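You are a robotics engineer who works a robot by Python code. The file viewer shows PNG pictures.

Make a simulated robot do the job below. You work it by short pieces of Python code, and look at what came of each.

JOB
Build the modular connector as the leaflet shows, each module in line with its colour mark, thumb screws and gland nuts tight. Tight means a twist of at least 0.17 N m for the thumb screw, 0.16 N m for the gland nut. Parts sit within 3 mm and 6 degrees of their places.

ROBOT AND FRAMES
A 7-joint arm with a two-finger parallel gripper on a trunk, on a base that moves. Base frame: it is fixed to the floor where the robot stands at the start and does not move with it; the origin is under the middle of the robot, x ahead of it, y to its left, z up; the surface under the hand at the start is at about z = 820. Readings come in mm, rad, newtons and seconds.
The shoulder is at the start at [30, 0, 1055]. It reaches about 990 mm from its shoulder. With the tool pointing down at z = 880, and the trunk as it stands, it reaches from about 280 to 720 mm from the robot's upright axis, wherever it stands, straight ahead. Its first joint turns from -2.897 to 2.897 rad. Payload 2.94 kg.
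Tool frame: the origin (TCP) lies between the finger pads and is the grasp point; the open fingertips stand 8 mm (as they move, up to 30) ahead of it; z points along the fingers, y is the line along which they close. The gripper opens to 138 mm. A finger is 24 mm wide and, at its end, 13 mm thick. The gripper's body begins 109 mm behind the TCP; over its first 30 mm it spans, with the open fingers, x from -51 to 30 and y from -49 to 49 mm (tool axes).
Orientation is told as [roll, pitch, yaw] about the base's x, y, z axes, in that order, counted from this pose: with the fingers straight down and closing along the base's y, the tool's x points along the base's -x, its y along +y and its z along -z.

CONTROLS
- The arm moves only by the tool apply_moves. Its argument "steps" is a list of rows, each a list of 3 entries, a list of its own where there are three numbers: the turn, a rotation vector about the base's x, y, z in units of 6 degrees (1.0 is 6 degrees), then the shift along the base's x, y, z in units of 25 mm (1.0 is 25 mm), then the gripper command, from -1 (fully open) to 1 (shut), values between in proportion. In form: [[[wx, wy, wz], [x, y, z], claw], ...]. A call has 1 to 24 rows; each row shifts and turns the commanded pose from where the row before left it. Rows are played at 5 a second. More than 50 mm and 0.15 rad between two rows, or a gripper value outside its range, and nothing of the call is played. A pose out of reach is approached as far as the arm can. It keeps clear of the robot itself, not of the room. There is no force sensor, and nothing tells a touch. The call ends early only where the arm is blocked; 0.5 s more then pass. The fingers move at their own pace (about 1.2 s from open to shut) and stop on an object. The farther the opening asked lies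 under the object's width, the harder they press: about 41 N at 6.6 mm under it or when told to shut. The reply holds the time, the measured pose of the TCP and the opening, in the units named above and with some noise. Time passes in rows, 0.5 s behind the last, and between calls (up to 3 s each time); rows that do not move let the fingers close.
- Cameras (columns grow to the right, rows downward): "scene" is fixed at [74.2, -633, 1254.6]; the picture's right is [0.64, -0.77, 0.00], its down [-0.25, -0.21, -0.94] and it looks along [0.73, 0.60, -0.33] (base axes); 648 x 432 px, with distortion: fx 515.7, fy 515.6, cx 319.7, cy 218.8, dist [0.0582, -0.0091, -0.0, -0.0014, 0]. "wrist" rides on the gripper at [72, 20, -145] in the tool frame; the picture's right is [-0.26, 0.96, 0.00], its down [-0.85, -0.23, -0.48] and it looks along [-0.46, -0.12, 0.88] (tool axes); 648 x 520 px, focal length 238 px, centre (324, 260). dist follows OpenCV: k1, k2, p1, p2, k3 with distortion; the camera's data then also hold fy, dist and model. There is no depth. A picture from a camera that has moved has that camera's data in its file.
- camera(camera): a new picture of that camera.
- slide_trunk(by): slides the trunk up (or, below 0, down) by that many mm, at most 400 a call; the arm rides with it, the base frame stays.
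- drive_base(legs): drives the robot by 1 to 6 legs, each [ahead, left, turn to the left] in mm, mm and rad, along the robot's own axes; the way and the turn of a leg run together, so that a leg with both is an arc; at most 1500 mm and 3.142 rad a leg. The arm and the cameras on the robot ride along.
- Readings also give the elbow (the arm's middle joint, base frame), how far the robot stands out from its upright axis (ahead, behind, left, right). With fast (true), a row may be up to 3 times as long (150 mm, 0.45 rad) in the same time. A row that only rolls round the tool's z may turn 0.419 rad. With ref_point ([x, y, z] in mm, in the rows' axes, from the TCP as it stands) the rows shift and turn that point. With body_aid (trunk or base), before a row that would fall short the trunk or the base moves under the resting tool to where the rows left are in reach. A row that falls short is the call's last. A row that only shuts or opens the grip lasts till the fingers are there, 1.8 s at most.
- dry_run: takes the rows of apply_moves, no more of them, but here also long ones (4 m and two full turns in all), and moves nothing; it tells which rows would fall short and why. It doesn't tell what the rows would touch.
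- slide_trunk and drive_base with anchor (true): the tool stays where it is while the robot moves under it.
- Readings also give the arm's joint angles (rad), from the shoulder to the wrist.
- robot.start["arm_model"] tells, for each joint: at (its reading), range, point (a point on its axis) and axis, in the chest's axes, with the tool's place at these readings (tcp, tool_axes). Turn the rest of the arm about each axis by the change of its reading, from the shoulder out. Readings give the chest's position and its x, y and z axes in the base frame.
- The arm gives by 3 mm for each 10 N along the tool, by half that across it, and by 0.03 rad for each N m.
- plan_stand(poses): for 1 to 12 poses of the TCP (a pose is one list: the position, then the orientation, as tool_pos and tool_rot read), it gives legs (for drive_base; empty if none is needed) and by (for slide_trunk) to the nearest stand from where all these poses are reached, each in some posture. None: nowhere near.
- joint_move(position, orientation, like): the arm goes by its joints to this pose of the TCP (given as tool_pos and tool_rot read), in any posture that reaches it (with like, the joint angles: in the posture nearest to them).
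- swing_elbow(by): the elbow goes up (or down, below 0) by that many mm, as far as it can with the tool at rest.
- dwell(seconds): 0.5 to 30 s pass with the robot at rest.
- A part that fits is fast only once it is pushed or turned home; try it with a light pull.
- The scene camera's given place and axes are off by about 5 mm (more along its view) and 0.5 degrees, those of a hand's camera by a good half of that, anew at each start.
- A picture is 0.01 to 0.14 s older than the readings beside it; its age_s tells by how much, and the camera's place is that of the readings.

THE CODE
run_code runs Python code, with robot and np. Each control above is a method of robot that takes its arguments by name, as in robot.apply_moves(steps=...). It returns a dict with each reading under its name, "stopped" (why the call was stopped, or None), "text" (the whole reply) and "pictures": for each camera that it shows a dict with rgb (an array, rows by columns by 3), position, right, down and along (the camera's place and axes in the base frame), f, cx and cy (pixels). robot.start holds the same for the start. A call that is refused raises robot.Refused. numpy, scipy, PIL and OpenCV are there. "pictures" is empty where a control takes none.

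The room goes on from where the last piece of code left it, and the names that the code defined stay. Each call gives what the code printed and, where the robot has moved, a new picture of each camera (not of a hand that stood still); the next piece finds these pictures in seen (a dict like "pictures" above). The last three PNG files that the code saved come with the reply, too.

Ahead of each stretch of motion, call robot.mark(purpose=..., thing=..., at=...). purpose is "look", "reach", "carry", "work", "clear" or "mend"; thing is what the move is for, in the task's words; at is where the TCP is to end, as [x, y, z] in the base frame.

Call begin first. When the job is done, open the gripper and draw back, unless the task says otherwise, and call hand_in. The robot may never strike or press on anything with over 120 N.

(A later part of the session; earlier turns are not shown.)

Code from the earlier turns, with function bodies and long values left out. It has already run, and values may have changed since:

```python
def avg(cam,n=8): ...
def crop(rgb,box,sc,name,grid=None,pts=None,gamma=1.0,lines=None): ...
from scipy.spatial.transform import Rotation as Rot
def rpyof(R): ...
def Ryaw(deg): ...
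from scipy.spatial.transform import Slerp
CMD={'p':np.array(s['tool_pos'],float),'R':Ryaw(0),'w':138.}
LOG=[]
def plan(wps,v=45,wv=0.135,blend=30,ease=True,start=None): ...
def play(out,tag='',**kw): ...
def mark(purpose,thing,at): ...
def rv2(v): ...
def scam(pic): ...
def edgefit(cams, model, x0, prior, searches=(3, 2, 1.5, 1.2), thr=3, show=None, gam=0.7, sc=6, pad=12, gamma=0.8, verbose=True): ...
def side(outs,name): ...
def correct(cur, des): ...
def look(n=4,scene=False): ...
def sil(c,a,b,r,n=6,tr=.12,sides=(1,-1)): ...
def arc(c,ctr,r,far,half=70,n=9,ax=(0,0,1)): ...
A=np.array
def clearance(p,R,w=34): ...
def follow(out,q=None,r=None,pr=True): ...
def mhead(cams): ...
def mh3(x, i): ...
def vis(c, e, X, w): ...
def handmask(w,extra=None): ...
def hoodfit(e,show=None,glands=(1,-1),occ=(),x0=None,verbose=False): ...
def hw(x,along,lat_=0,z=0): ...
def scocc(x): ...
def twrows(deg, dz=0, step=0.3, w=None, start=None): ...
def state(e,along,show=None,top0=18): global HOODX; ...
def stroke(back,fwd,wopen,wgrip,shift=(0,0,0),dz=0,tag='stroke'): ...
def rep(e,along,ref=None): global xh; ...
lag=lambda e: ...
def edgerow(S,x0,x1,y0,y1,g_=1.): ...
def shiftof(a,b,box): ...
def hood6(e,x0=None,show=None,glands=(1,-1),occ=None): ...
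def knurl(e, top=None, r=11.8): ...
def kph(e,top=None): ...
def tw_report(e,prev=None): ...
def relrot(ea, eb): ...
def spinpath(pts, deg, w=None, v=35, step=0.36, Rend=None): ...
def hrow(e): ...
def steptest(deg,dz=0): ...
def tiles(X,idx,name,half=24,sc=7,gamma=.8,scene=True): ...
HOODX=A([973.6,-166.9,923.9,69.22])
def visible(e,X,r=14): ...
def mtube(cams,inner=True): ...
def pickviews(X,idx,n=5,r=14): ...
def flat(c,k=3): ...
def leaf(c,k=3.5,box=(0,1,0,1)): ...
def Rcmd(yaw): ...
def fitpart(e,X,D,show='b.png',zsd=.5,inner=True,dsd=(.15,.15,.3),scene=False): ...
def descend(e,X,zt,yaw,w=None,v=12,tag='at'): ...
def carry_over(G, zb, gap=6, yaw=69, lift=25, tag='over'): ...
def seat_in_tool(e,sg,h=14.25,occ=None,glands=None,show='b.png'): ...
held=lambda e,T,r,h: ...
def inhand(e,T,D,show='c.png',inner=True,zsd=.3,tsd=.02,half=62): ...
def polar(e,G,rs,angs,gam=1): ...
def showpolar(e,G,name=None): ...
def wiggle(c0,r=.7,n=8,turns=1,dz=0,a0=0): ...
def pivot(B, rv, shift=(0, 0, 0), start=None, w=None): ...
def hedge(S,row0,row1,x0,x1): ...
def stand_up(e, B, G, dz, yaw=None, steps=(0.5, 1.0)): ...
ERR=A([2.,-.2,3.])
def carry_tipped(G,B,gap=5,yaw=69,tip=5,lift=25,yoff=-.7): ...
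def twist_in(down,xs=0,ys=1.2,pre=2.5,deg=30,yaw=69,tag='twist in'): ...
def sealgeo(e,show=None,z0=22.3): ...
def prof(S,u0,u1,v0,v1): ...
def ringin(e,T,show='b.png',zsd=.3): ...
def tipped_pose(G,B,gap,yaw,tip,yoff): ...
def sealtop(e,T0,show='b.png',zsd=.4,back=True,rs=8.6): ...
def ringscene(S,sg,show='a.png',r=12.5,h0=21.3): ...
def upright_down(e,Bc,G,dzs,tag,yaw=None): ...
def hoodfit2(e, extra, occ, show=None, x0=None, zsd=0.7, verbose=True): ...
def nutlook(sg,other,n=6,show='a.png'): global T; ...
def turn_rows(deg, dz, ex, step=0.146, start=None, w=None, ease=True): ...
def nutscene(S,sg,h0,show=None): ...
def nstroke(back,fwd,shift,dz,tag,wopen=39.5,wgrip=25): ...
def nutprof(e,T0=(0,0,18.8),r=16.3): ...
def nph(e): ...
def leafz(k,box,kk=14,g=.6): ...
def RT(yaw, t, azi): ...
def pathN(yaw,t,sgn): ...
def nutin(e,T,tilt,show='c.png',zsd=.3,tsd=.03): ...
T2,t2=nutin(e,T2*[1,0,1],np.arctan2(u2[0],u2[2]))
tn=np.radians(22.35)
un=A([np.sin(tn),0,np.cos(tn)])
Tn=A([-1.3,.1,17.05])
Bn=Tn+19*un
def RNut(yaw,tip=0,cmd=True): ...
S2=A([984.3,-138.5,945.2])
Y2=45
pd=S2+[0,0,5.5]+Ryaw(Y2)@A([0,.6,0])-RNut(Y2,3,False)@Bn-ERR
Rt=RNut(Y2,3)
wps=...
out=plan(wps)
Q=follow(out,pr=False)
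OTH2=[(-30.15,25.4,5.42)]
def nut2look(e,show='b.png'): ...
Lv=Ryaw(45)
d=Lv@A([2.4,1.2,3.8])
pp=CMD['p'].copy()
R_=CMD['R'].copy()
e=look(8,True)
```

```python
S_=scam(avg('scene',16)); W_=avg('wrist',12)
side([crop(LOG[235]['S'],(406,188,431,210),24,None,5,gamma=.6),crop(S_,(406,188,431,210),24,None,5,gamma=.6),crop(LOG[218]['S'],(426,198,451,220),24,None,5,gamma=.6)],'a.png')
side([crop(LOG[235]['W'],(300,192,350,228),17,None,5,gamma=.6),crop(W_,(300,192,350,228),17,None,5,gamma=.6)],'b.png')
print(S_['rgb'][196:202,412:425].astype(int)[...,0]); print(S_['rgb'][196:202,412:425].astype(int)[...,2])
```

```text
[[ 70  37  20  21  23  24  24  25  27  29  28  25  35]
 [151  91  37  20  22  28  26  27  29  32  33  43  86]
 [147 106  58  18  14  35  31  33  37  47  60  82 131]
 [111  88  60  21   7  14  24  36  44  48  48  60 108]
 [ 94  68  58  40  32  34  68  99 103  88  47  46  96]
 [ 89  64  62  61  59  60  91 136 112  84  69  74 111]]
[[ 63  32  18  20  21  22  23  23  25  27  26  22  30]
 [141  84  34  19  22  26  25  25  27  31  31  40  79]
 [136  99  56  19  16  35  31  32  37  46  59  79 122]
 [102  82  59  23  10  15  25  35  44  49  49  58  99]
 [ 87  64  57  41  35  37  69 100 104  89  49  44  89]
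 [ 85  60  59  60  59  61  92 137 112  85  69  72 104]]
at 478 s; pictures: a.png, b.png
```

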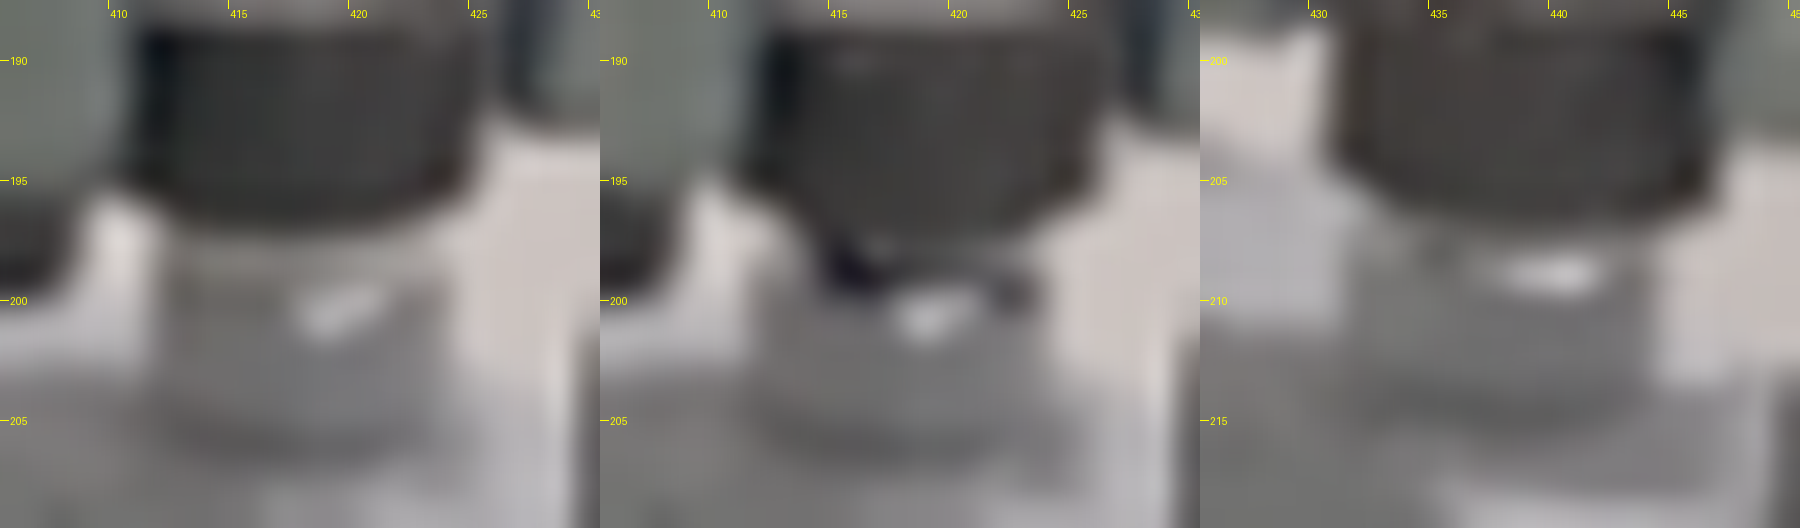

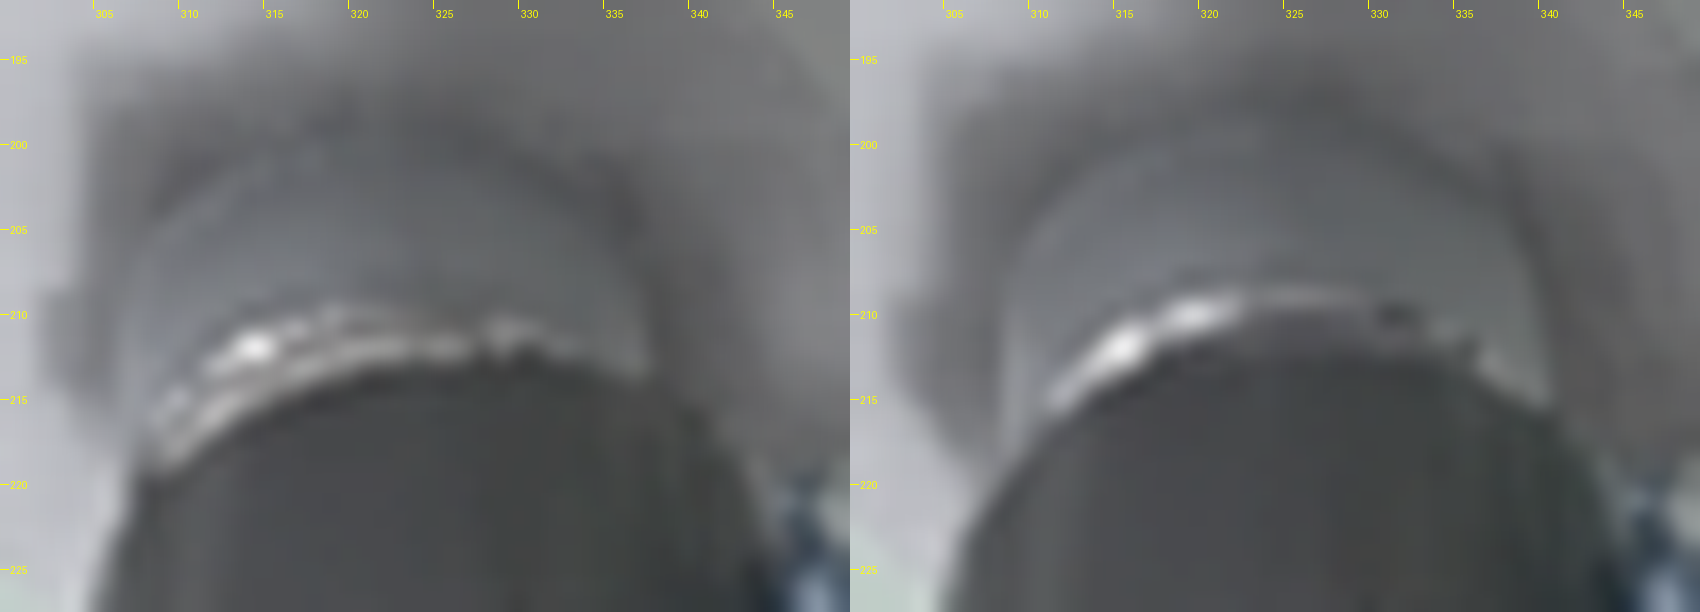

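```python
for k,Sx in((235,LOG[235]['S']),(236,S_)):
    print(k); print(Sx['rgb'][195:202,410:427].astype(int)[...,1])
pp=CMD['p'].copy(); R_=CMD['R'].copy()
mark('mend','gland nut',e['fp']+[0,0,3])
e=play([(pp+[0,0,4],R_,25),(pp+[0,0,7.5],R_,25)],'nut2 ease'); e=look(10,True)
G,Bw=nut2look(e,None)
side([crop(e['S'],(400,176,436,212),20,None,5,gamma=.6),crop(e['W'],(296,185,358,245),12,None,10,gamma=.6)],'a.png')
```

```text
235
[[ 42  20  10  14  17  19  20  20  22  22  24  25  22  18  17  54 132]
 [104  77  39  18  17  17  18  18  18  19  21  21  24  32  54  99 159]
 [168 161  97  45  34  31  31  29  30  34  39  44  60  86 128 158 168]
 [173 173 106  66  67  69  71  67  71  79  90 100 108 119 145 167 167]
 [169 163  92  56  63  67  68  69  76  87  98 107 107 110 121 159 165]
 [158 148  86  51  54  56  56  61  90 115 129 124  88  81 104 157 166]
 [149 135  82  57  59  60  60  64  91 127 113  91  74  79 109 160 167]]
236
[[ 89  49  17  12  17  20  21  22  23  24  26  28  29  25  23  20  53]
 [148 107  66  34  18  20  22  23  23  24  26  28  27  23  31  52  92]
 [172 168 143  86  34  18  21  26  25  26  28  32  32  40  81 127 157]
 [171 172 139 100  55  16  13  34  30  32  37  46  58  79 124 164 168]
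 [169 161 104  83  56  19   6  12  23  34  42  46  46  56 101 160 167]
 [157 145  88  64  55  38  31  33  67  97 101  85  45  42  89 157 166]
 [147 133  84  60  59  58  57  59  90 134 109  82  66  70 104 160 167]]
[237] nut2 ease t=478.9 pos=[ 977.3 -144.1  983.3] rpy=[ -2.9 -22.9  46.4] w=33.6 err=[ 3.2 -0.4  3.3] rerr(mrad)=[14.  1.  2.] q=[ 0.23  0.47 -0.14  1.94 -0.01  0.34  0.06] 
   fused [ 977.72 -144.02  982.69] [ -2.86 -22.83  46.48] f-err [ 3.6 -0.4  2.7]
fit [ 973.19 -167.27  924.96   69.18] sd [0.09 0.05 0.2  0.07] rms px 0.25
   nut bottom from gland foot (level hand axes x,y; up) [-0.12 -0.54] 23.55
at 479 s; pictures: scene, wrist, a.png
```

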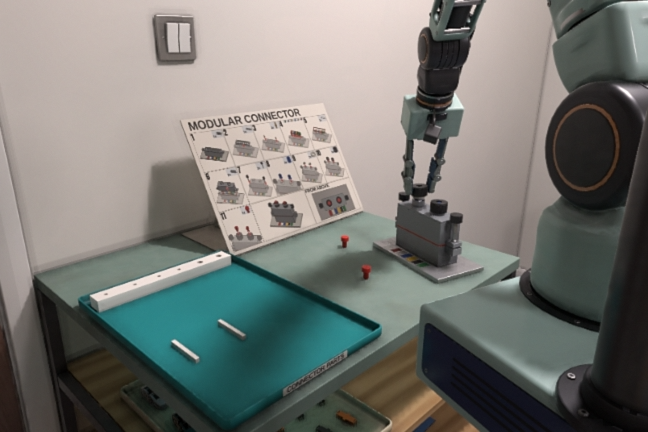

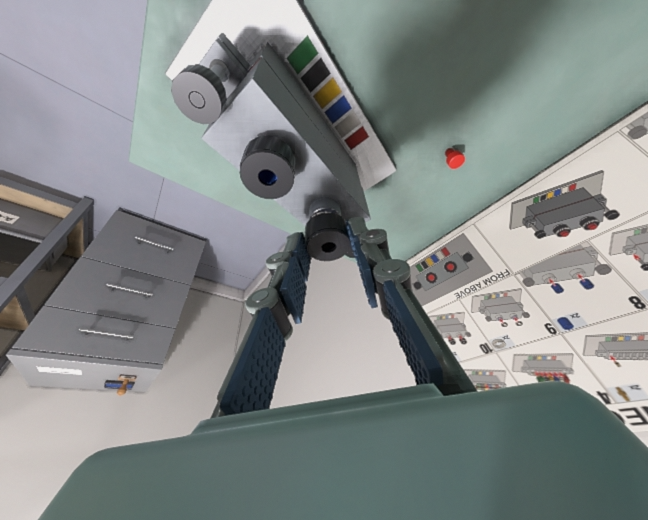

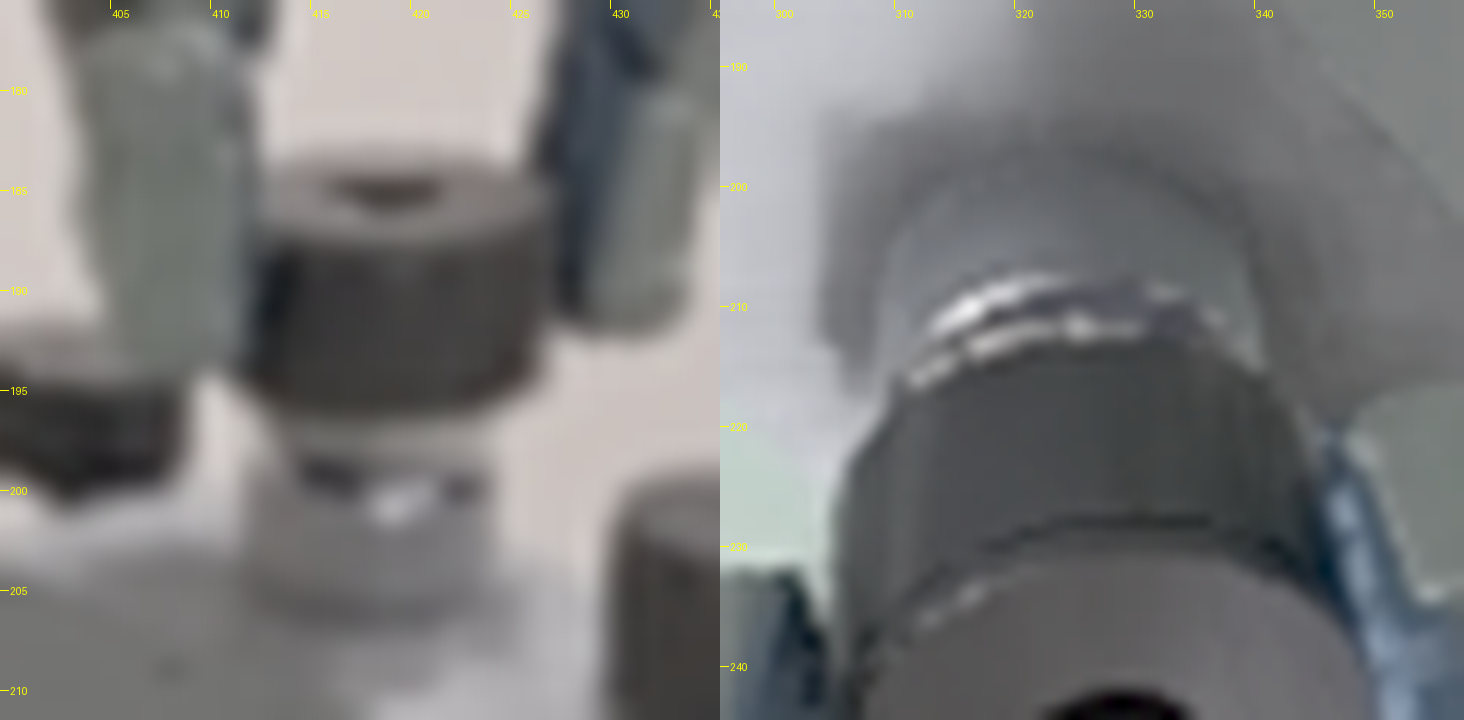

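```python
pp=CMD['p'].copy(); R_=CMD['R'].copy()
mark('mend','white ring',e['fp']+[0,0,6])
Rd=RNut(45,0,False); pd=G+[0,0,29.5]-Rd@Bn; pc,Rc=correct((e['fp'],e['fR']),(pd,Rd)); print(pc-pp)
s_=Slerp([0,1],Rot.from_matrix([R_,Rc]))
e=play([(pp+(pc-pp)*.5,s_(.5).as_matrix(),25),(pc,Rc,25)],'nut2 lift'); e=look(10,True)
G,Bw=nut2look(e,None)
side([crop(e['S'],(400,176,436,212),20,None,5,gamma=.6),crop(e['W'],(296,180,358,240),12,None,10,gamma=.6)],'a.png')
```

```text
[ 0.82 -0.58  6.05]
[238] nut2 lift t=479.7 pos=[ 976.4 -144.3  989.4] rpy=[  0.1 -22.3  45.2] w=33.6 err=[ 1.5 -0.1  3.3] rerr(mrad)=[14.  3.  6.] q=[ 0.3   0.45 -0.07  1.93  0.04  0.37  0.  ] 
   fused [ 977.1  -144.59  988.77] [ -0.01 -22.24  45.16] f-err [ 2.2 -0.3  2.7]
fit [ 972.95 -167.11  923.5    69.23] sd [0.09 0.05 0.21 0.07] rms px 0.23
   nut bottom from gland foot (level hand axes x,y; up) [1.01 0.74] 30.98
at 480 s; pictures: scene, wrist, a.png
```

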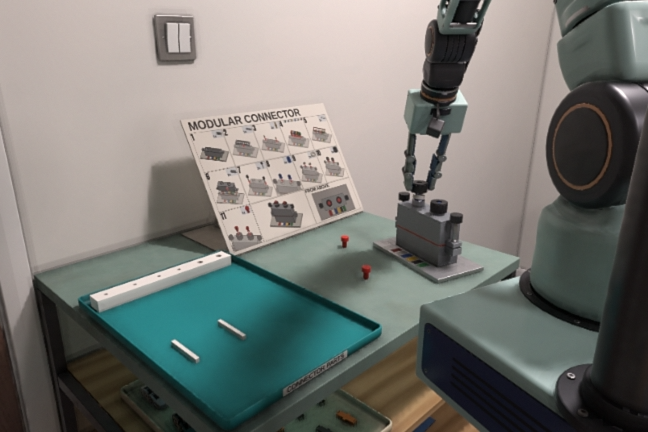

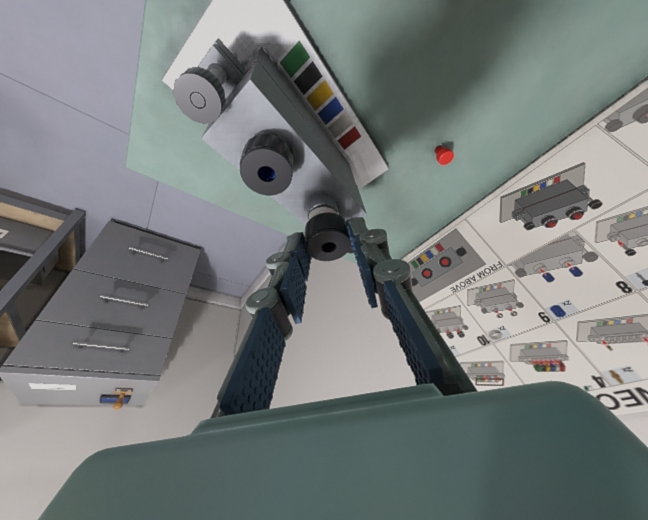

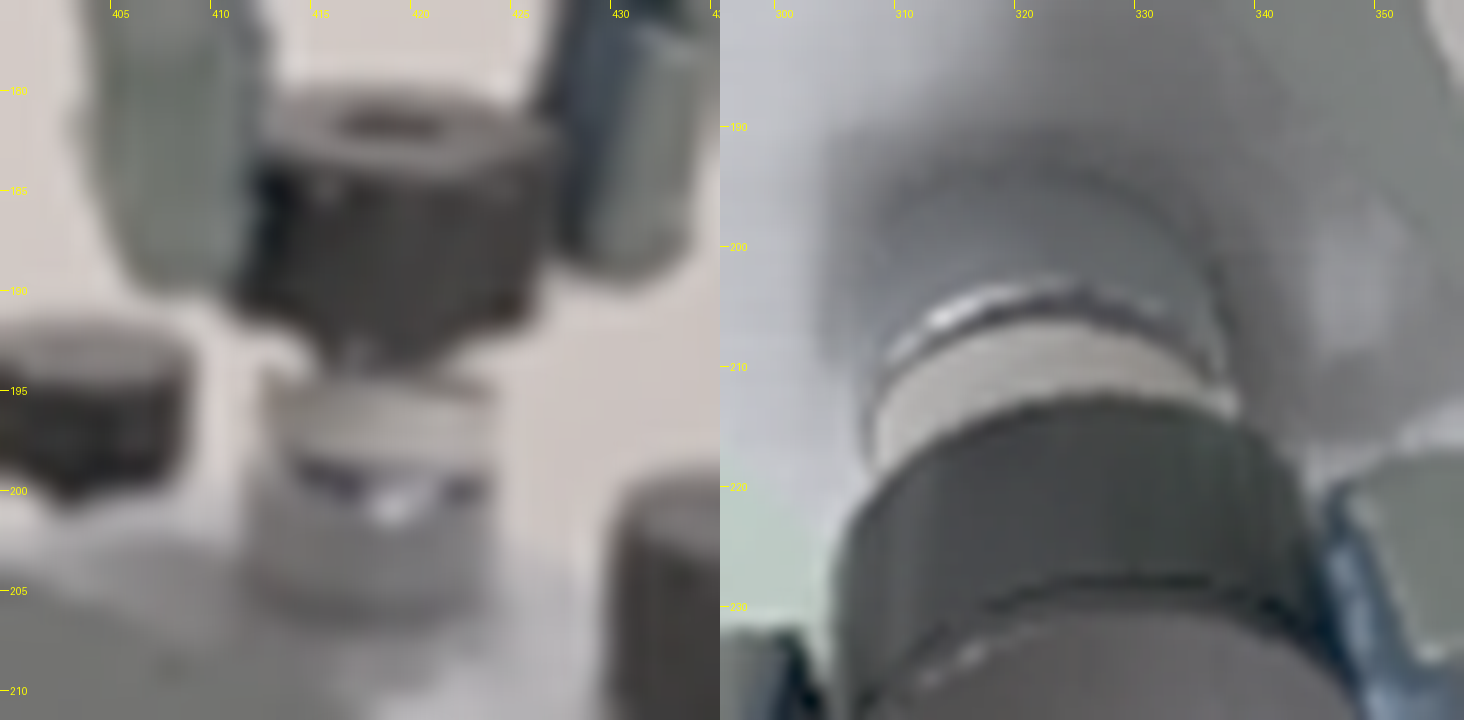

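```python
S_=scam(avg('scene',16)); c_=e['c']; Lv=Ryaw(45)
g0=hw(HOODX,30.15,0,0); rt=S_['right']
gs=g0+[0,0,1.04]+rt*.2   # gland foot as the scene camera has it
def ringm(x,i):
    cam,gg=(S_,gs) if i==0 else (c_,G)
    u=A([0,0,1.])+Lv@A([x[3],x[4],0]); u/=np.linalg.norm(u); b=gg+Lv@A([x[0],x[1],0])+[0,0,14.25+x[2]]
    if i==0: return [arc(cam,b,12.5,False,55,11,ax=u),arc(cam,b+u*7.1,12.5,False,70,13,ax=u)]+sil(cam,b+u*1.5,b+u*6,12.5,4)
    return [arc(cam,b,12.5,False,75,21,ax=u)]
xr=edgefit([S_,c_],ringm,[-.3,-.3,1.4,-.11,0],[.7,.7,1,.1,.1],searches=(1.5,1.2,1),show='a.png',sc=10,pad=6)
print('tilt deg',np.degrees(xr[3:]).round(1))
side([crop(LOG[231]['S'],(404,186,432,212),24,None,5,gamma=.6),crop(S_,(404,186,432,212),24,None,5,gamma=.6)],'b.png')
```

```text
fit [ 0.21  0.1   2.03 -0.08 -0.12] sd [0.21 0.21 0.46 0.04 0.03] rms px 0.3
tilt deg [-4.8 -6.8]
at 480 s; pictures: a.png, b.png
```

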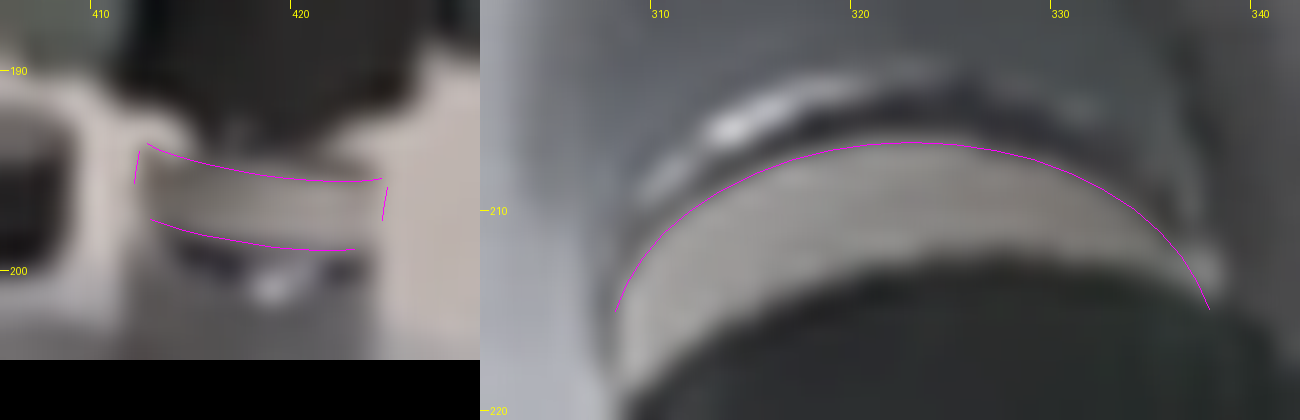

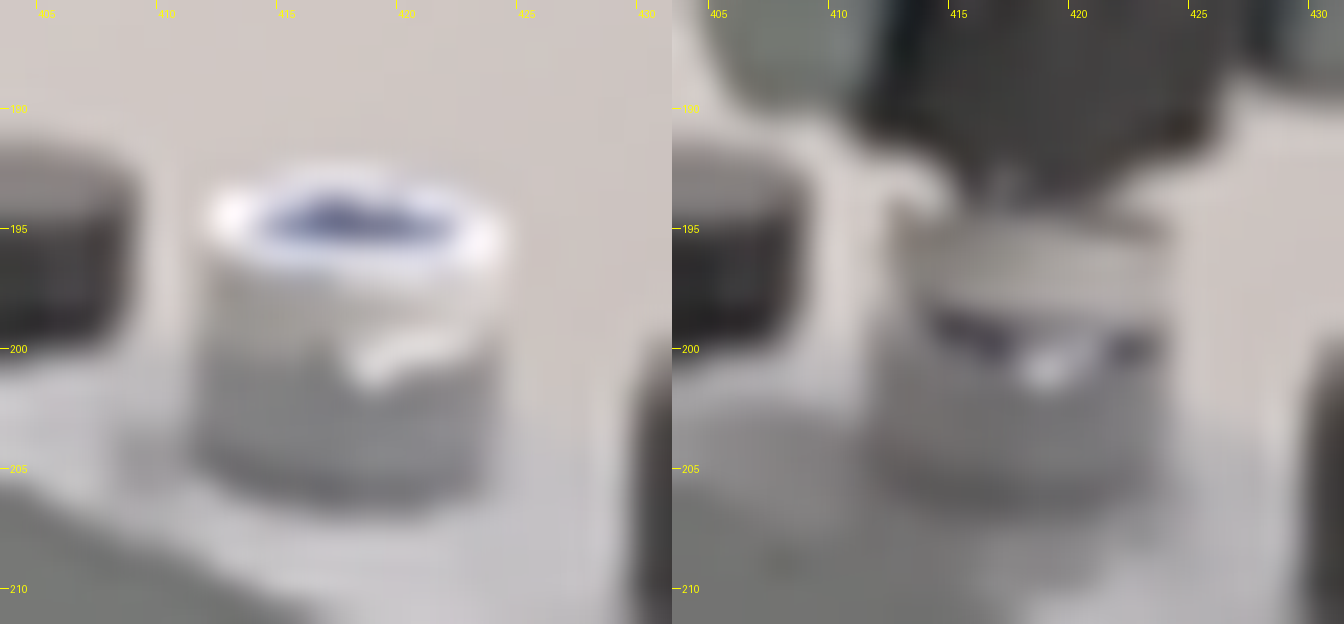

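```python
def nutvsgland(e,Bw,un_w,sg,show=None,h=(1,5)):
    S=e['S']; g=hw(HOODX,sg*30.15,0,0); rt=S['right']
    x=edgefit([S],lambda x,i:sil(S,g+rt*x[0]+[0,0,3],g+rt*x[0]+[0,0,13],12.8,5)+sil(S,Bw+rt*x[1]+un_w*h[0],Bw+rt*x[1]+un_w*h[1],16.4,4),[0,0],[3,3],searches=(2,1.5,1.2),show=show,sc=10,verbose=False)
    return (Bw-g)@rt+x[1]-x[0]
for k in(234,235,236,237,238):
    q=LOG[k]; print(k,'scene: nut right of gland by',round(nutvsgland(q,q['fp']+q['fR']@Bn,-q['fR']@un,1,'c.png' if k==238 else None),2))
pp=CMD['p'].copy(); R_=CMD['R'].copy()
mark('mend','white ring',e['fp']+Lv@A([-3.2,-3.9,8.8]))
e=play([(pp+Lv@A(d),R_,25) for d in([-2.2,-2.6,1],[-3.2,-3.9,3.5],[-3.2,-3.9,6.5],[-3.1,-3.7,9],[-3,-3.5,10.8])],'ring flat'); e=look(10,True)
G,Bw=nut2look(e,None)
side([crop(e['S'],(400,176,436,212),20,None,5,gamma=.6),crop(e['W'],(296,180,358,240),12,None,10,gamma=.6)],'a.png')
```

```text
234 scene: nut right of gland by 0.99
235 scene: nut right of gland by -1.27
236 scene: nut right of gland by 0.67
237 scene: nut right of gland by 1.17
238 scene: nut right of gland by -0.37
[239] ring flat t=480.9 pos=[ 981.6 -143.1  981.2] rpy=[  0.1 -22.4  45.2] w=33.6 err=[2.1 1.5 5.9] rerr(mrad)=[15.  1.  6.] q=[ 0.32  0.47 -0.07  1.93  0.05  0.35 -0.01] 
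   fused [ 981.95 -143.15  981.27] [  0.05 -22.43  45.13] f-err [2.4 1.4 6. ]
fit [ 973.43 -165.96  924.45   69.14] sd [0.08 0.05 0.2  0.07] rms px 0.26
   nut bottom from gland foot (level hand axes x,y; up) [-2.37 -2.09] 22.56
at 481 s; pictures: scene, wrist, c.png, a.png
```

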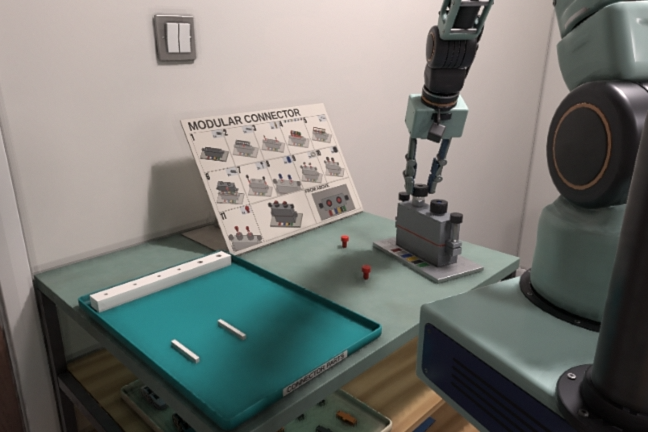

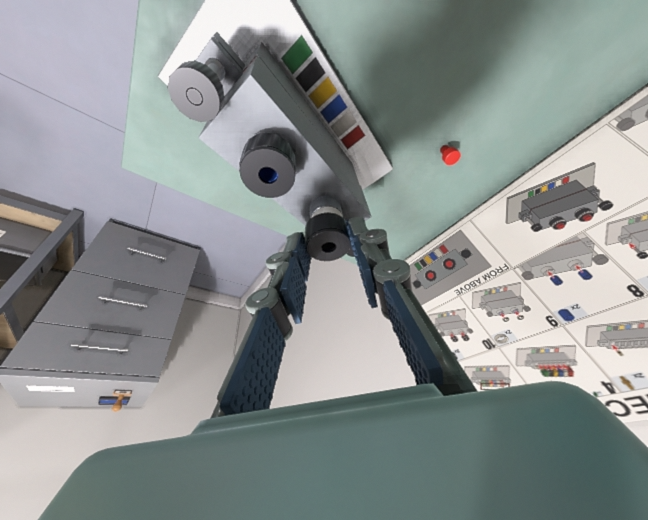

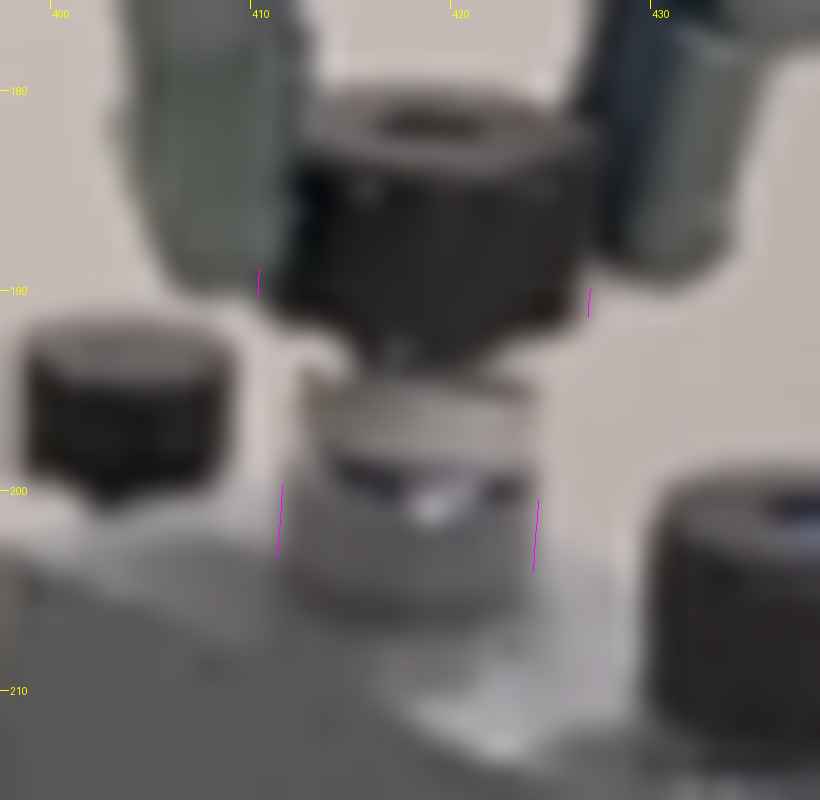

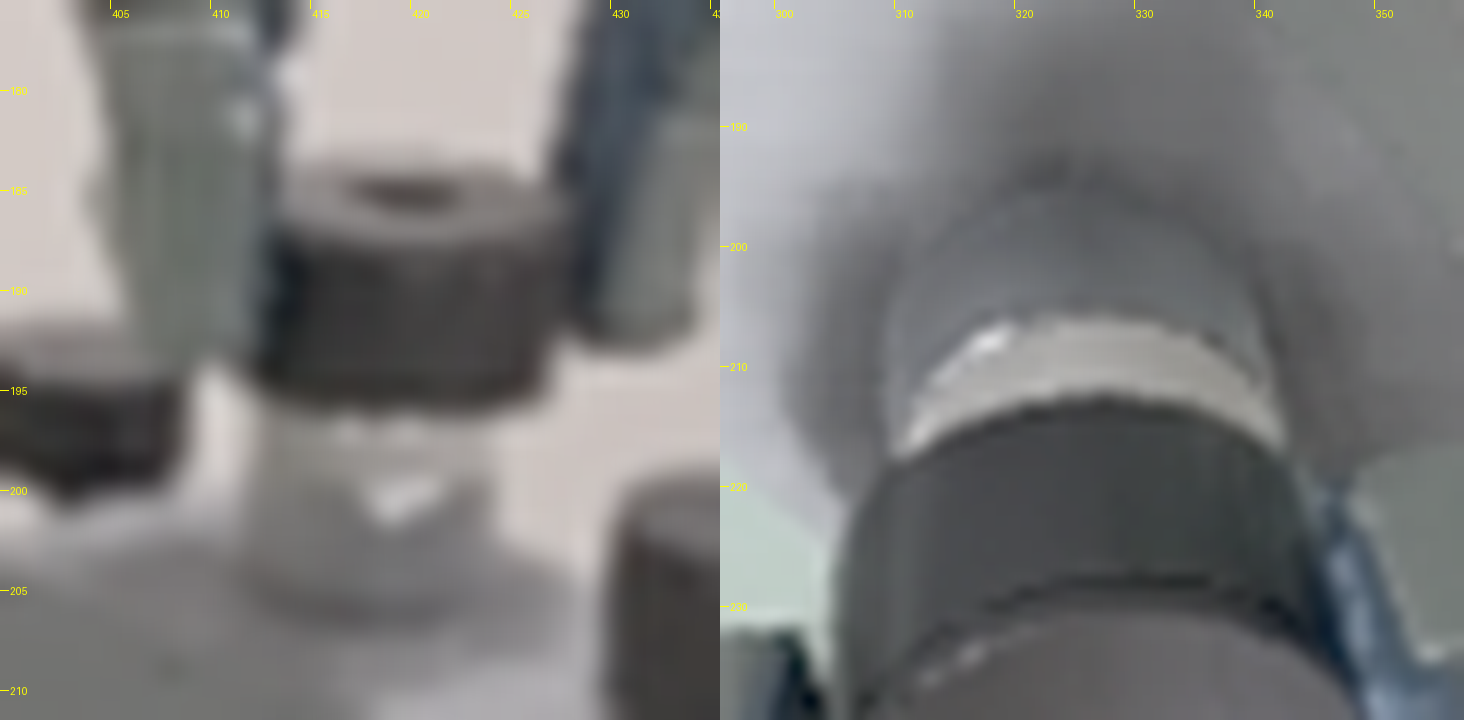

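```python
def relfit(e,G,B0,dzfix=None,show='b.png',ringarc=True):
    c=e['c']; uw=-(e['fR']@un); S=e['S']
    def m(x,i):
        g=G+Lv@A([x[0],x[1],0]); b=g+Lv@A([x[2],x[3],0])+[0,0,x[4]]; t=b+uw*19
        L=[arc(c,g,12.8,False,50,13),arc(c,b,16.38,False,45,13,ax=uw),arc(c,t,16.38,True,40,11,ax=uw),arc(c,t,5.42,True,85,11,ax=uw),arc(c,t,5.42,False,85,11,ax=uw)]
        L+=sil(c,g+[0,0,2],g+[0,0,11],12.8,5)
        if ringarc: L+=[arc(c,g+[0,0,14.25],12.6,False,45,11)]
        return L
    d=(B0-G); d0=(d@Lv)[:2]
    return edgefit([c],m,[0,0,d0[0],d0[1],d[2] if dzfix is None else dzfix],[1,1,2,2,.02],searches=(2,1.5,1.2),show=show,sc=8,pad=6)
xa=relfit(e,G,Bw,21.35); xb=relfit(e,G,Bw,None,None)
print('scene: nut right of gland',nutvsgland(e,Bw,-e['fR']@un,1),'right in level axes',(e['S']['right']@Lv).round(2))
# height of the nut in the scene picture, against the seated ring
S_=e['S']; gs=hw(HOODX,30.15,0,0)+[0,0,1.04]+S_['right']*.2
def m(x,i):
    b=gs+Lv@A([x[0],x[1],0])+[0,0,x[2]]; return [arc(S_,b,16.38,False,50,11),arc(S_,b+[0,0,19],16.38,True,40,11),arc(S_,b+[0,0,19],16.38,False,40,11)]
edgefit([S_],m,[xa[2],xa[3],21.35],[.02,.5,2],searches=(1.5,1.2),show='c.png',sc=10,pad=5)
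```

```text
fit [ 0.24  0.09 -3.65 -2.24 21.35] sd [0.11 0.11 0.14 0.15 0.02] rms px 0.39
fit [ 0.25  0.09 -2.51 -2.1  22.56] sd [0.11 0.11 0.14 0.15 0.02] rms px 0.38
scene: nut right of gland 2.784972339579585 right in level axes [ 0.09 -1.   -0.  ]
fit [-3.65 -2.27 21.72] sd [0.02 0.44 0.15] rms px 0.39
at 481 s; pictures: b.png, c.png
```

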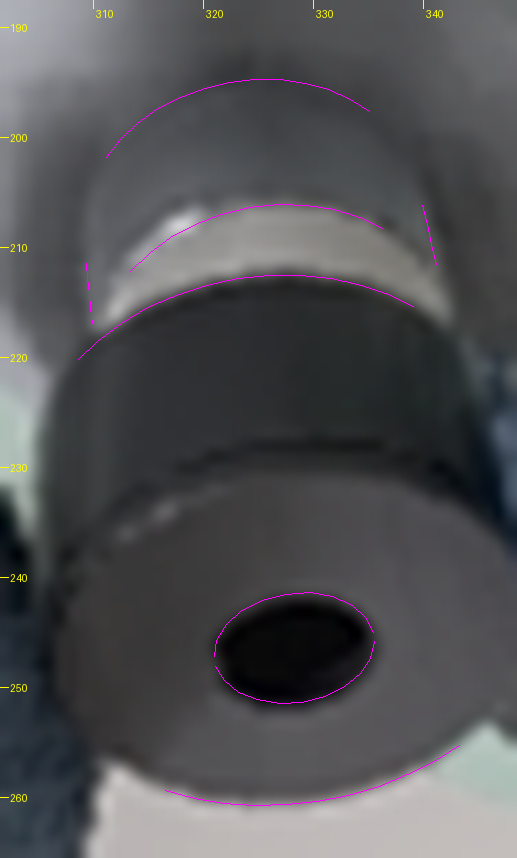

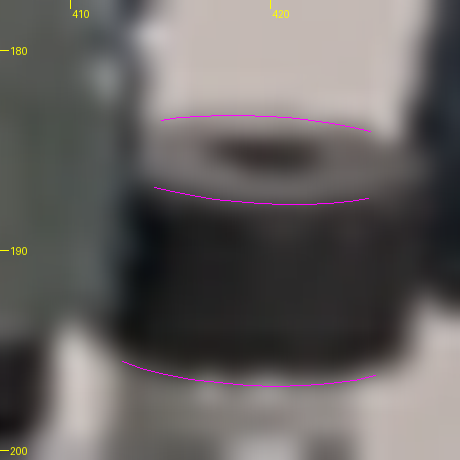

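```python
dB=Lv@A([-1.03,-.35,-.95]); Bn=Bn+e['fR'].T@dB; Tn=Bn-19*un; print(Bn,Tn)
pp=CMD['p'].copy(); R_=CMD['R'].copy()
mark('carry','gland nut',e['fp']+Lv@A([3.4,2.5,-2]))
e=play([(pp+Lv@A(d),R_,25) for d in([0,0,-3.5],[1.6,1.2,-5.2],[3.0,2.4,-5.2])],'nut2 centre'); e=look(10,True)
G,Bw=nut2look(e,None); xa=relfit(e,G,Bw,None,None,False)
print('scene: nut right of gland',nutvsgland(e,Bw,-e['fR']@un,1))
side([crop(e['S'],(400,176,436,212),20,None,5,gamma=.6),crop(e['W'],(296,180,358,240),12,None,10,gamma=.6)],'a.png')
```

```text
[ 4.61 -0.25 34.14] [-2.61 -0.25 16.56]
[240] nut2 centre t=481.9 pos=[ 977.4 -145.5  983.1] rpy=[ -0.2 -22.3  45.1] w=33.6 err=[ 1.7 -0.5  2.6] rerr(mrad)=[10. -1.  2.] q=[ 0.31  0.46 -0.07  1.94  0.04  0.35 -0.  ] 
   fused [ 978.23 -145.05  982.9 ] [ -0.13 -22.28  45.12] f-err [ 2.5 -0.   2.4]
fit [ 973.6  -166.3   924.48   69.14] sd [0.08 0.05 0.2  0.07] rms px 0.22
   nut bottom from gland foot (level hand axes x,y; up) [ 0.54 -0.89] 25.08
fit [ 0.05  0.17  2.52 -0.53 25.08] sd [0.13 0.11 0.15 0.15 0.02] rms px 0.41
scene: nut right of gland 0.09465060554256491
at 482 s; pictures: scene, wrist, a.png
```

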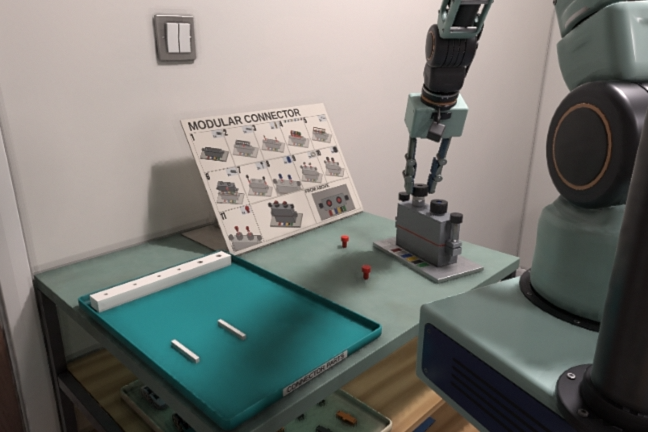

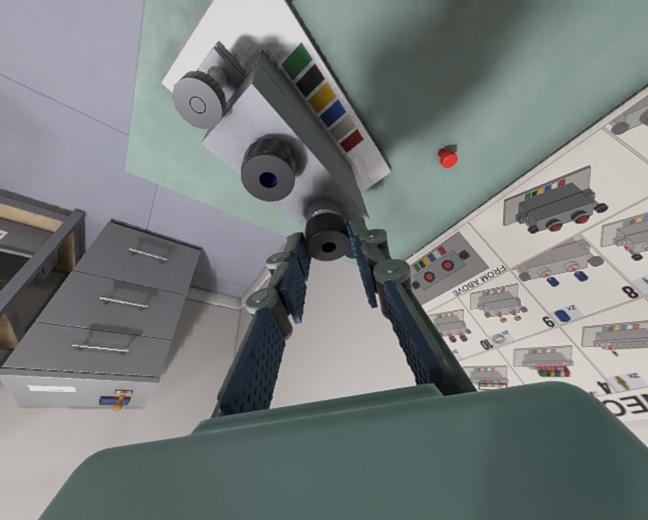

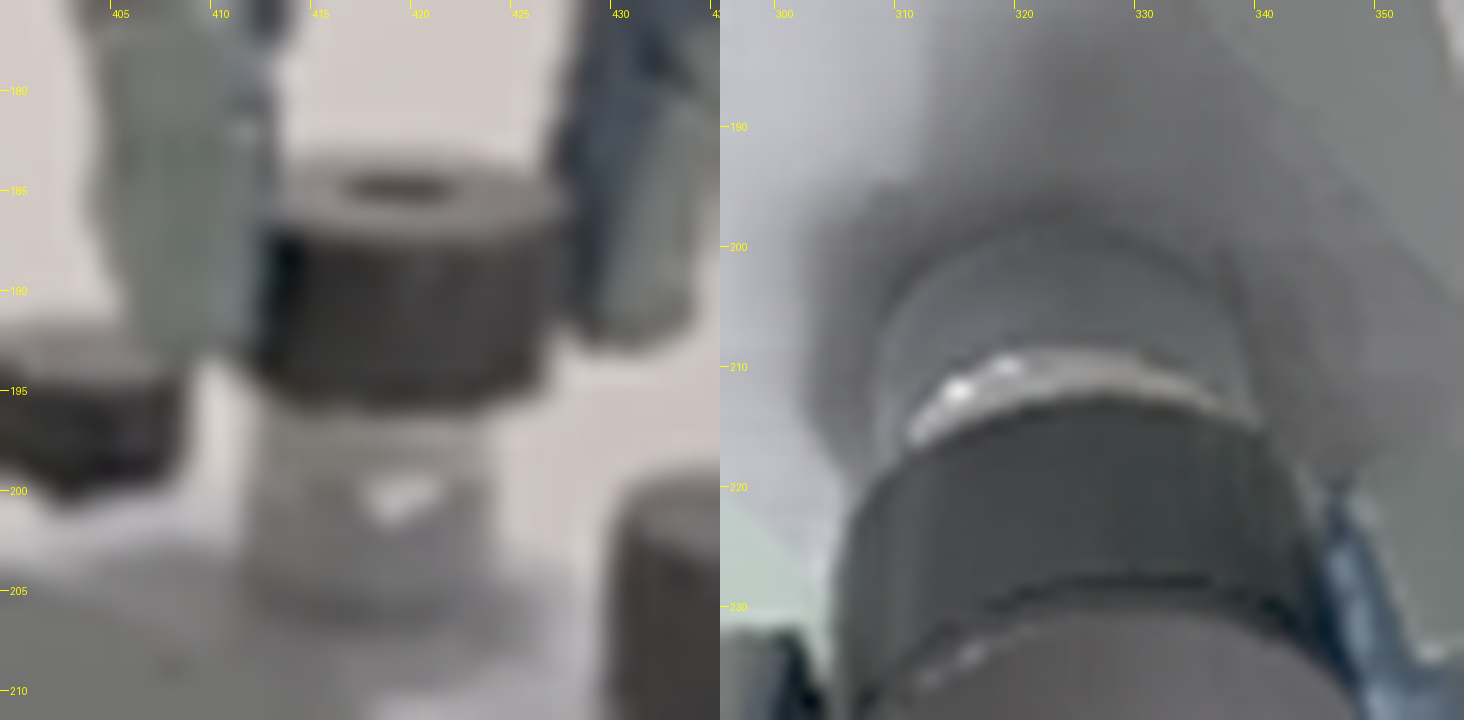

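```python
Bn=Bn+e['fR'].T@A([0,0,-1.9]); Tn=Bn-19*un; print(Bn,Tn)
pp=CMD['p'].copy(); R_=CMD['R'].copy()
mark('carry','gland nut',e['fp']+Lv@A([-.5,.5,4.3]))
e=play([(pp+Lv@A(d),R_,25) for d in([-.5,.5,.5],[-.5,.5,1.8],[-.5,.5,3.1],[-.5,.5,4.3])],'nut2 on'); e=look(10,True)
G,Bw=nut2look(e,None); xa=relfit(e,G,Bw,None,None,False)
print('scene: nut right of gland',nutvsgland(e,Bw,-e['fR']@un,1))
side([crop(e['S'],(400,176,436,212),20,None,5,gamma=.6),crop(e['W'],(296,180,358,240),12,None,10,gamma=.6)],'a.png')
```

```text
[ 5.33 -0.25 35.9 ] [-1.89 -0.25 18.32]
[241] nut2 on t=483.1 pos=[ 977.7 -144.5  980.5] rpy=[ -0.2 -22.3  45.1] w=33.6 err=[ 2.  -0.2  4.3] rerr(mrad)=[11. -0.  3.] q=[ 0.31  0.47 -0.07  1.94  0.04  0.35  0.  ] 
   fused [ 977.7  -143.87  979.93] [ -0.12 -22.25  45.1 ] f-err [2.  0.5 3.8]
fit [ 972.85 -166.56  925.42   69.17] sd [0.08 0.04 0.19 0.06] rms px 0.2
   nut bottom from gland foot (level hand axes x,y; up) [-0.62 -0.03] 19.27
fit [ 0.09  0.18 -0.47  0.14 19.27] sd [0.14 0.12 0.17 0.16 0.02] rms px 0.36
scene: nut right of gland 0.32793574397329817
at 483 s; pictures: scene, wrist, a.png
```

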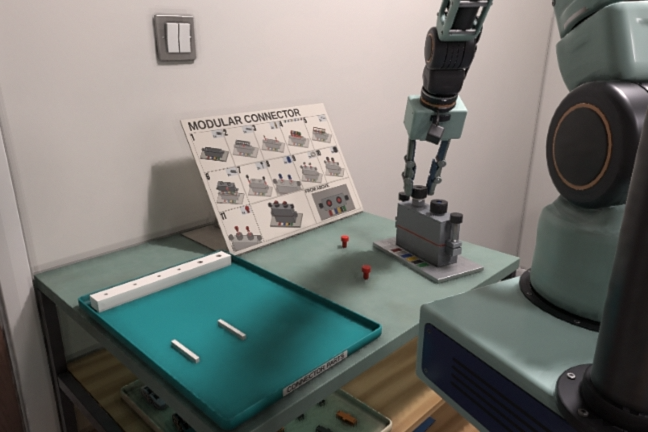

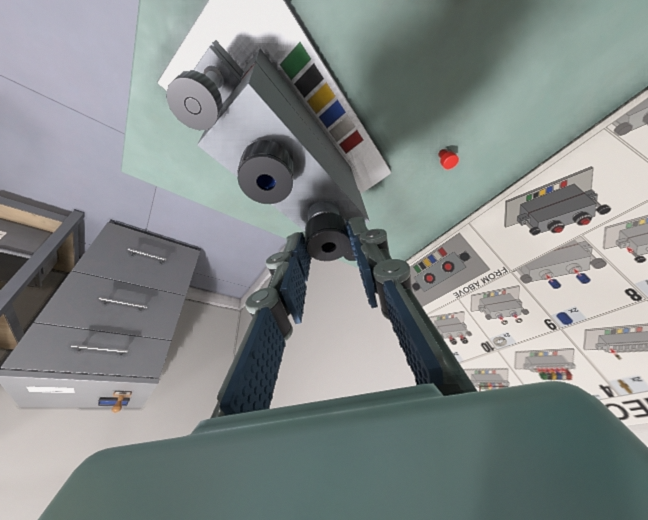

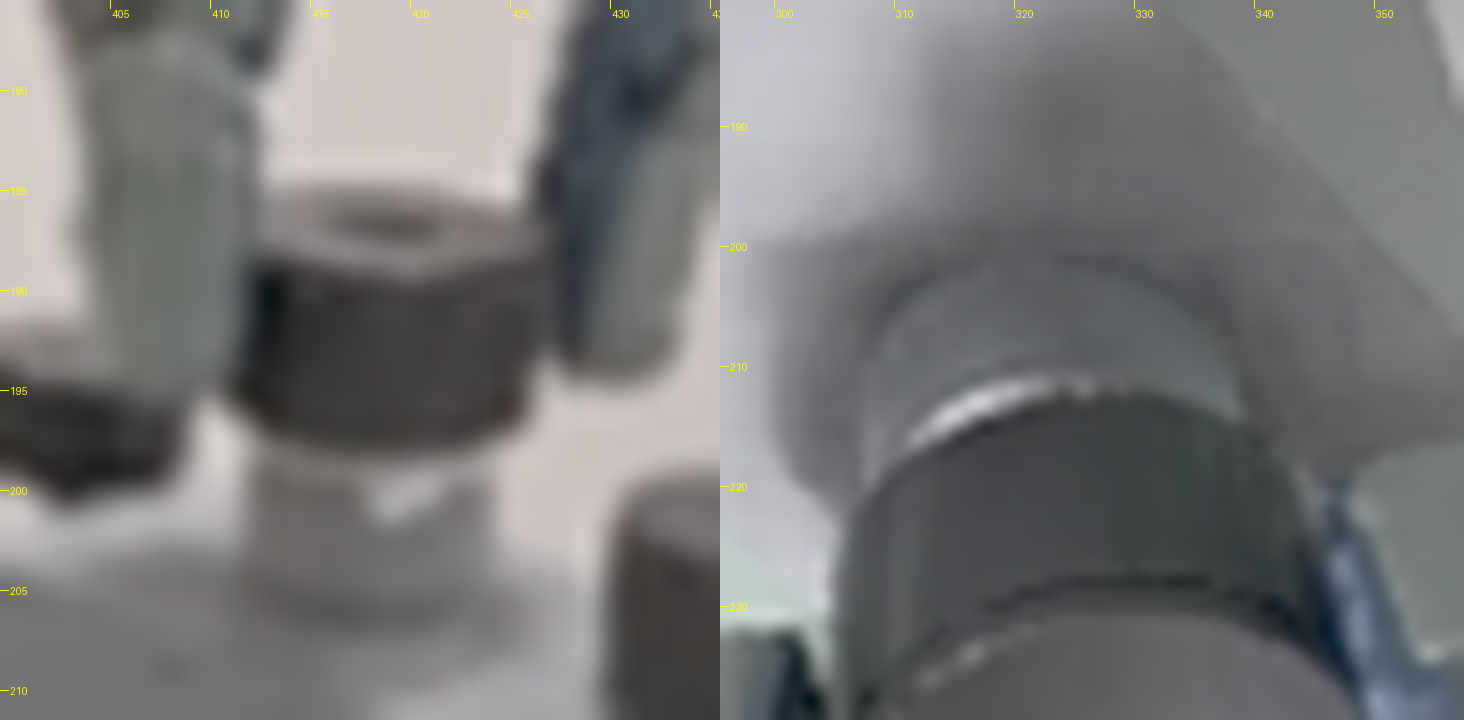

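```python
pp=CMD['p'].copy(); R_=CMD['R'].copy()
mark('carry','gland nut',e['fp']+[0,0,-8])
e=play([(pp+[0,0,-d],R_,25) for d in(2,4.5,6.5,8)],'nut2 down'); e=look(10,True)
G,Bw=nut2look(e,None)
side([crop(e['S'],(400,176,436,212),20,None,5,gamma=.6),crop(e['W'],(296,180,358,240),12,None,10,gamma=.6)],'a.png')
```

```text
[242] nut2 down t=484.1 pos=[ 979.7 -144.1  972.1] rpy=[ -0.2 -22.3  45.1] w=33.6 err=[4.  0.2 3.9] rerr(mrad)=[10. -1.  2.] q=[ 0.31  0.49 -0.07  1.94  0.05  0.33 -0.  ] 
   fused [ 979.44 -144.6   972.17] [ -0.18 -22.26  45.09] f-err [ 3.7 -0.3  4. ]
fit [ 974.2  -167.28  925.     69.06] sd [0.08 0.05 0.18 0.07] rms px 0.24
   nut bottom from gland foot (level hand axes x,y; up) [-0.88 -0.31] 11.93
at 484 s; pictures: scene, wrist, a.png
```

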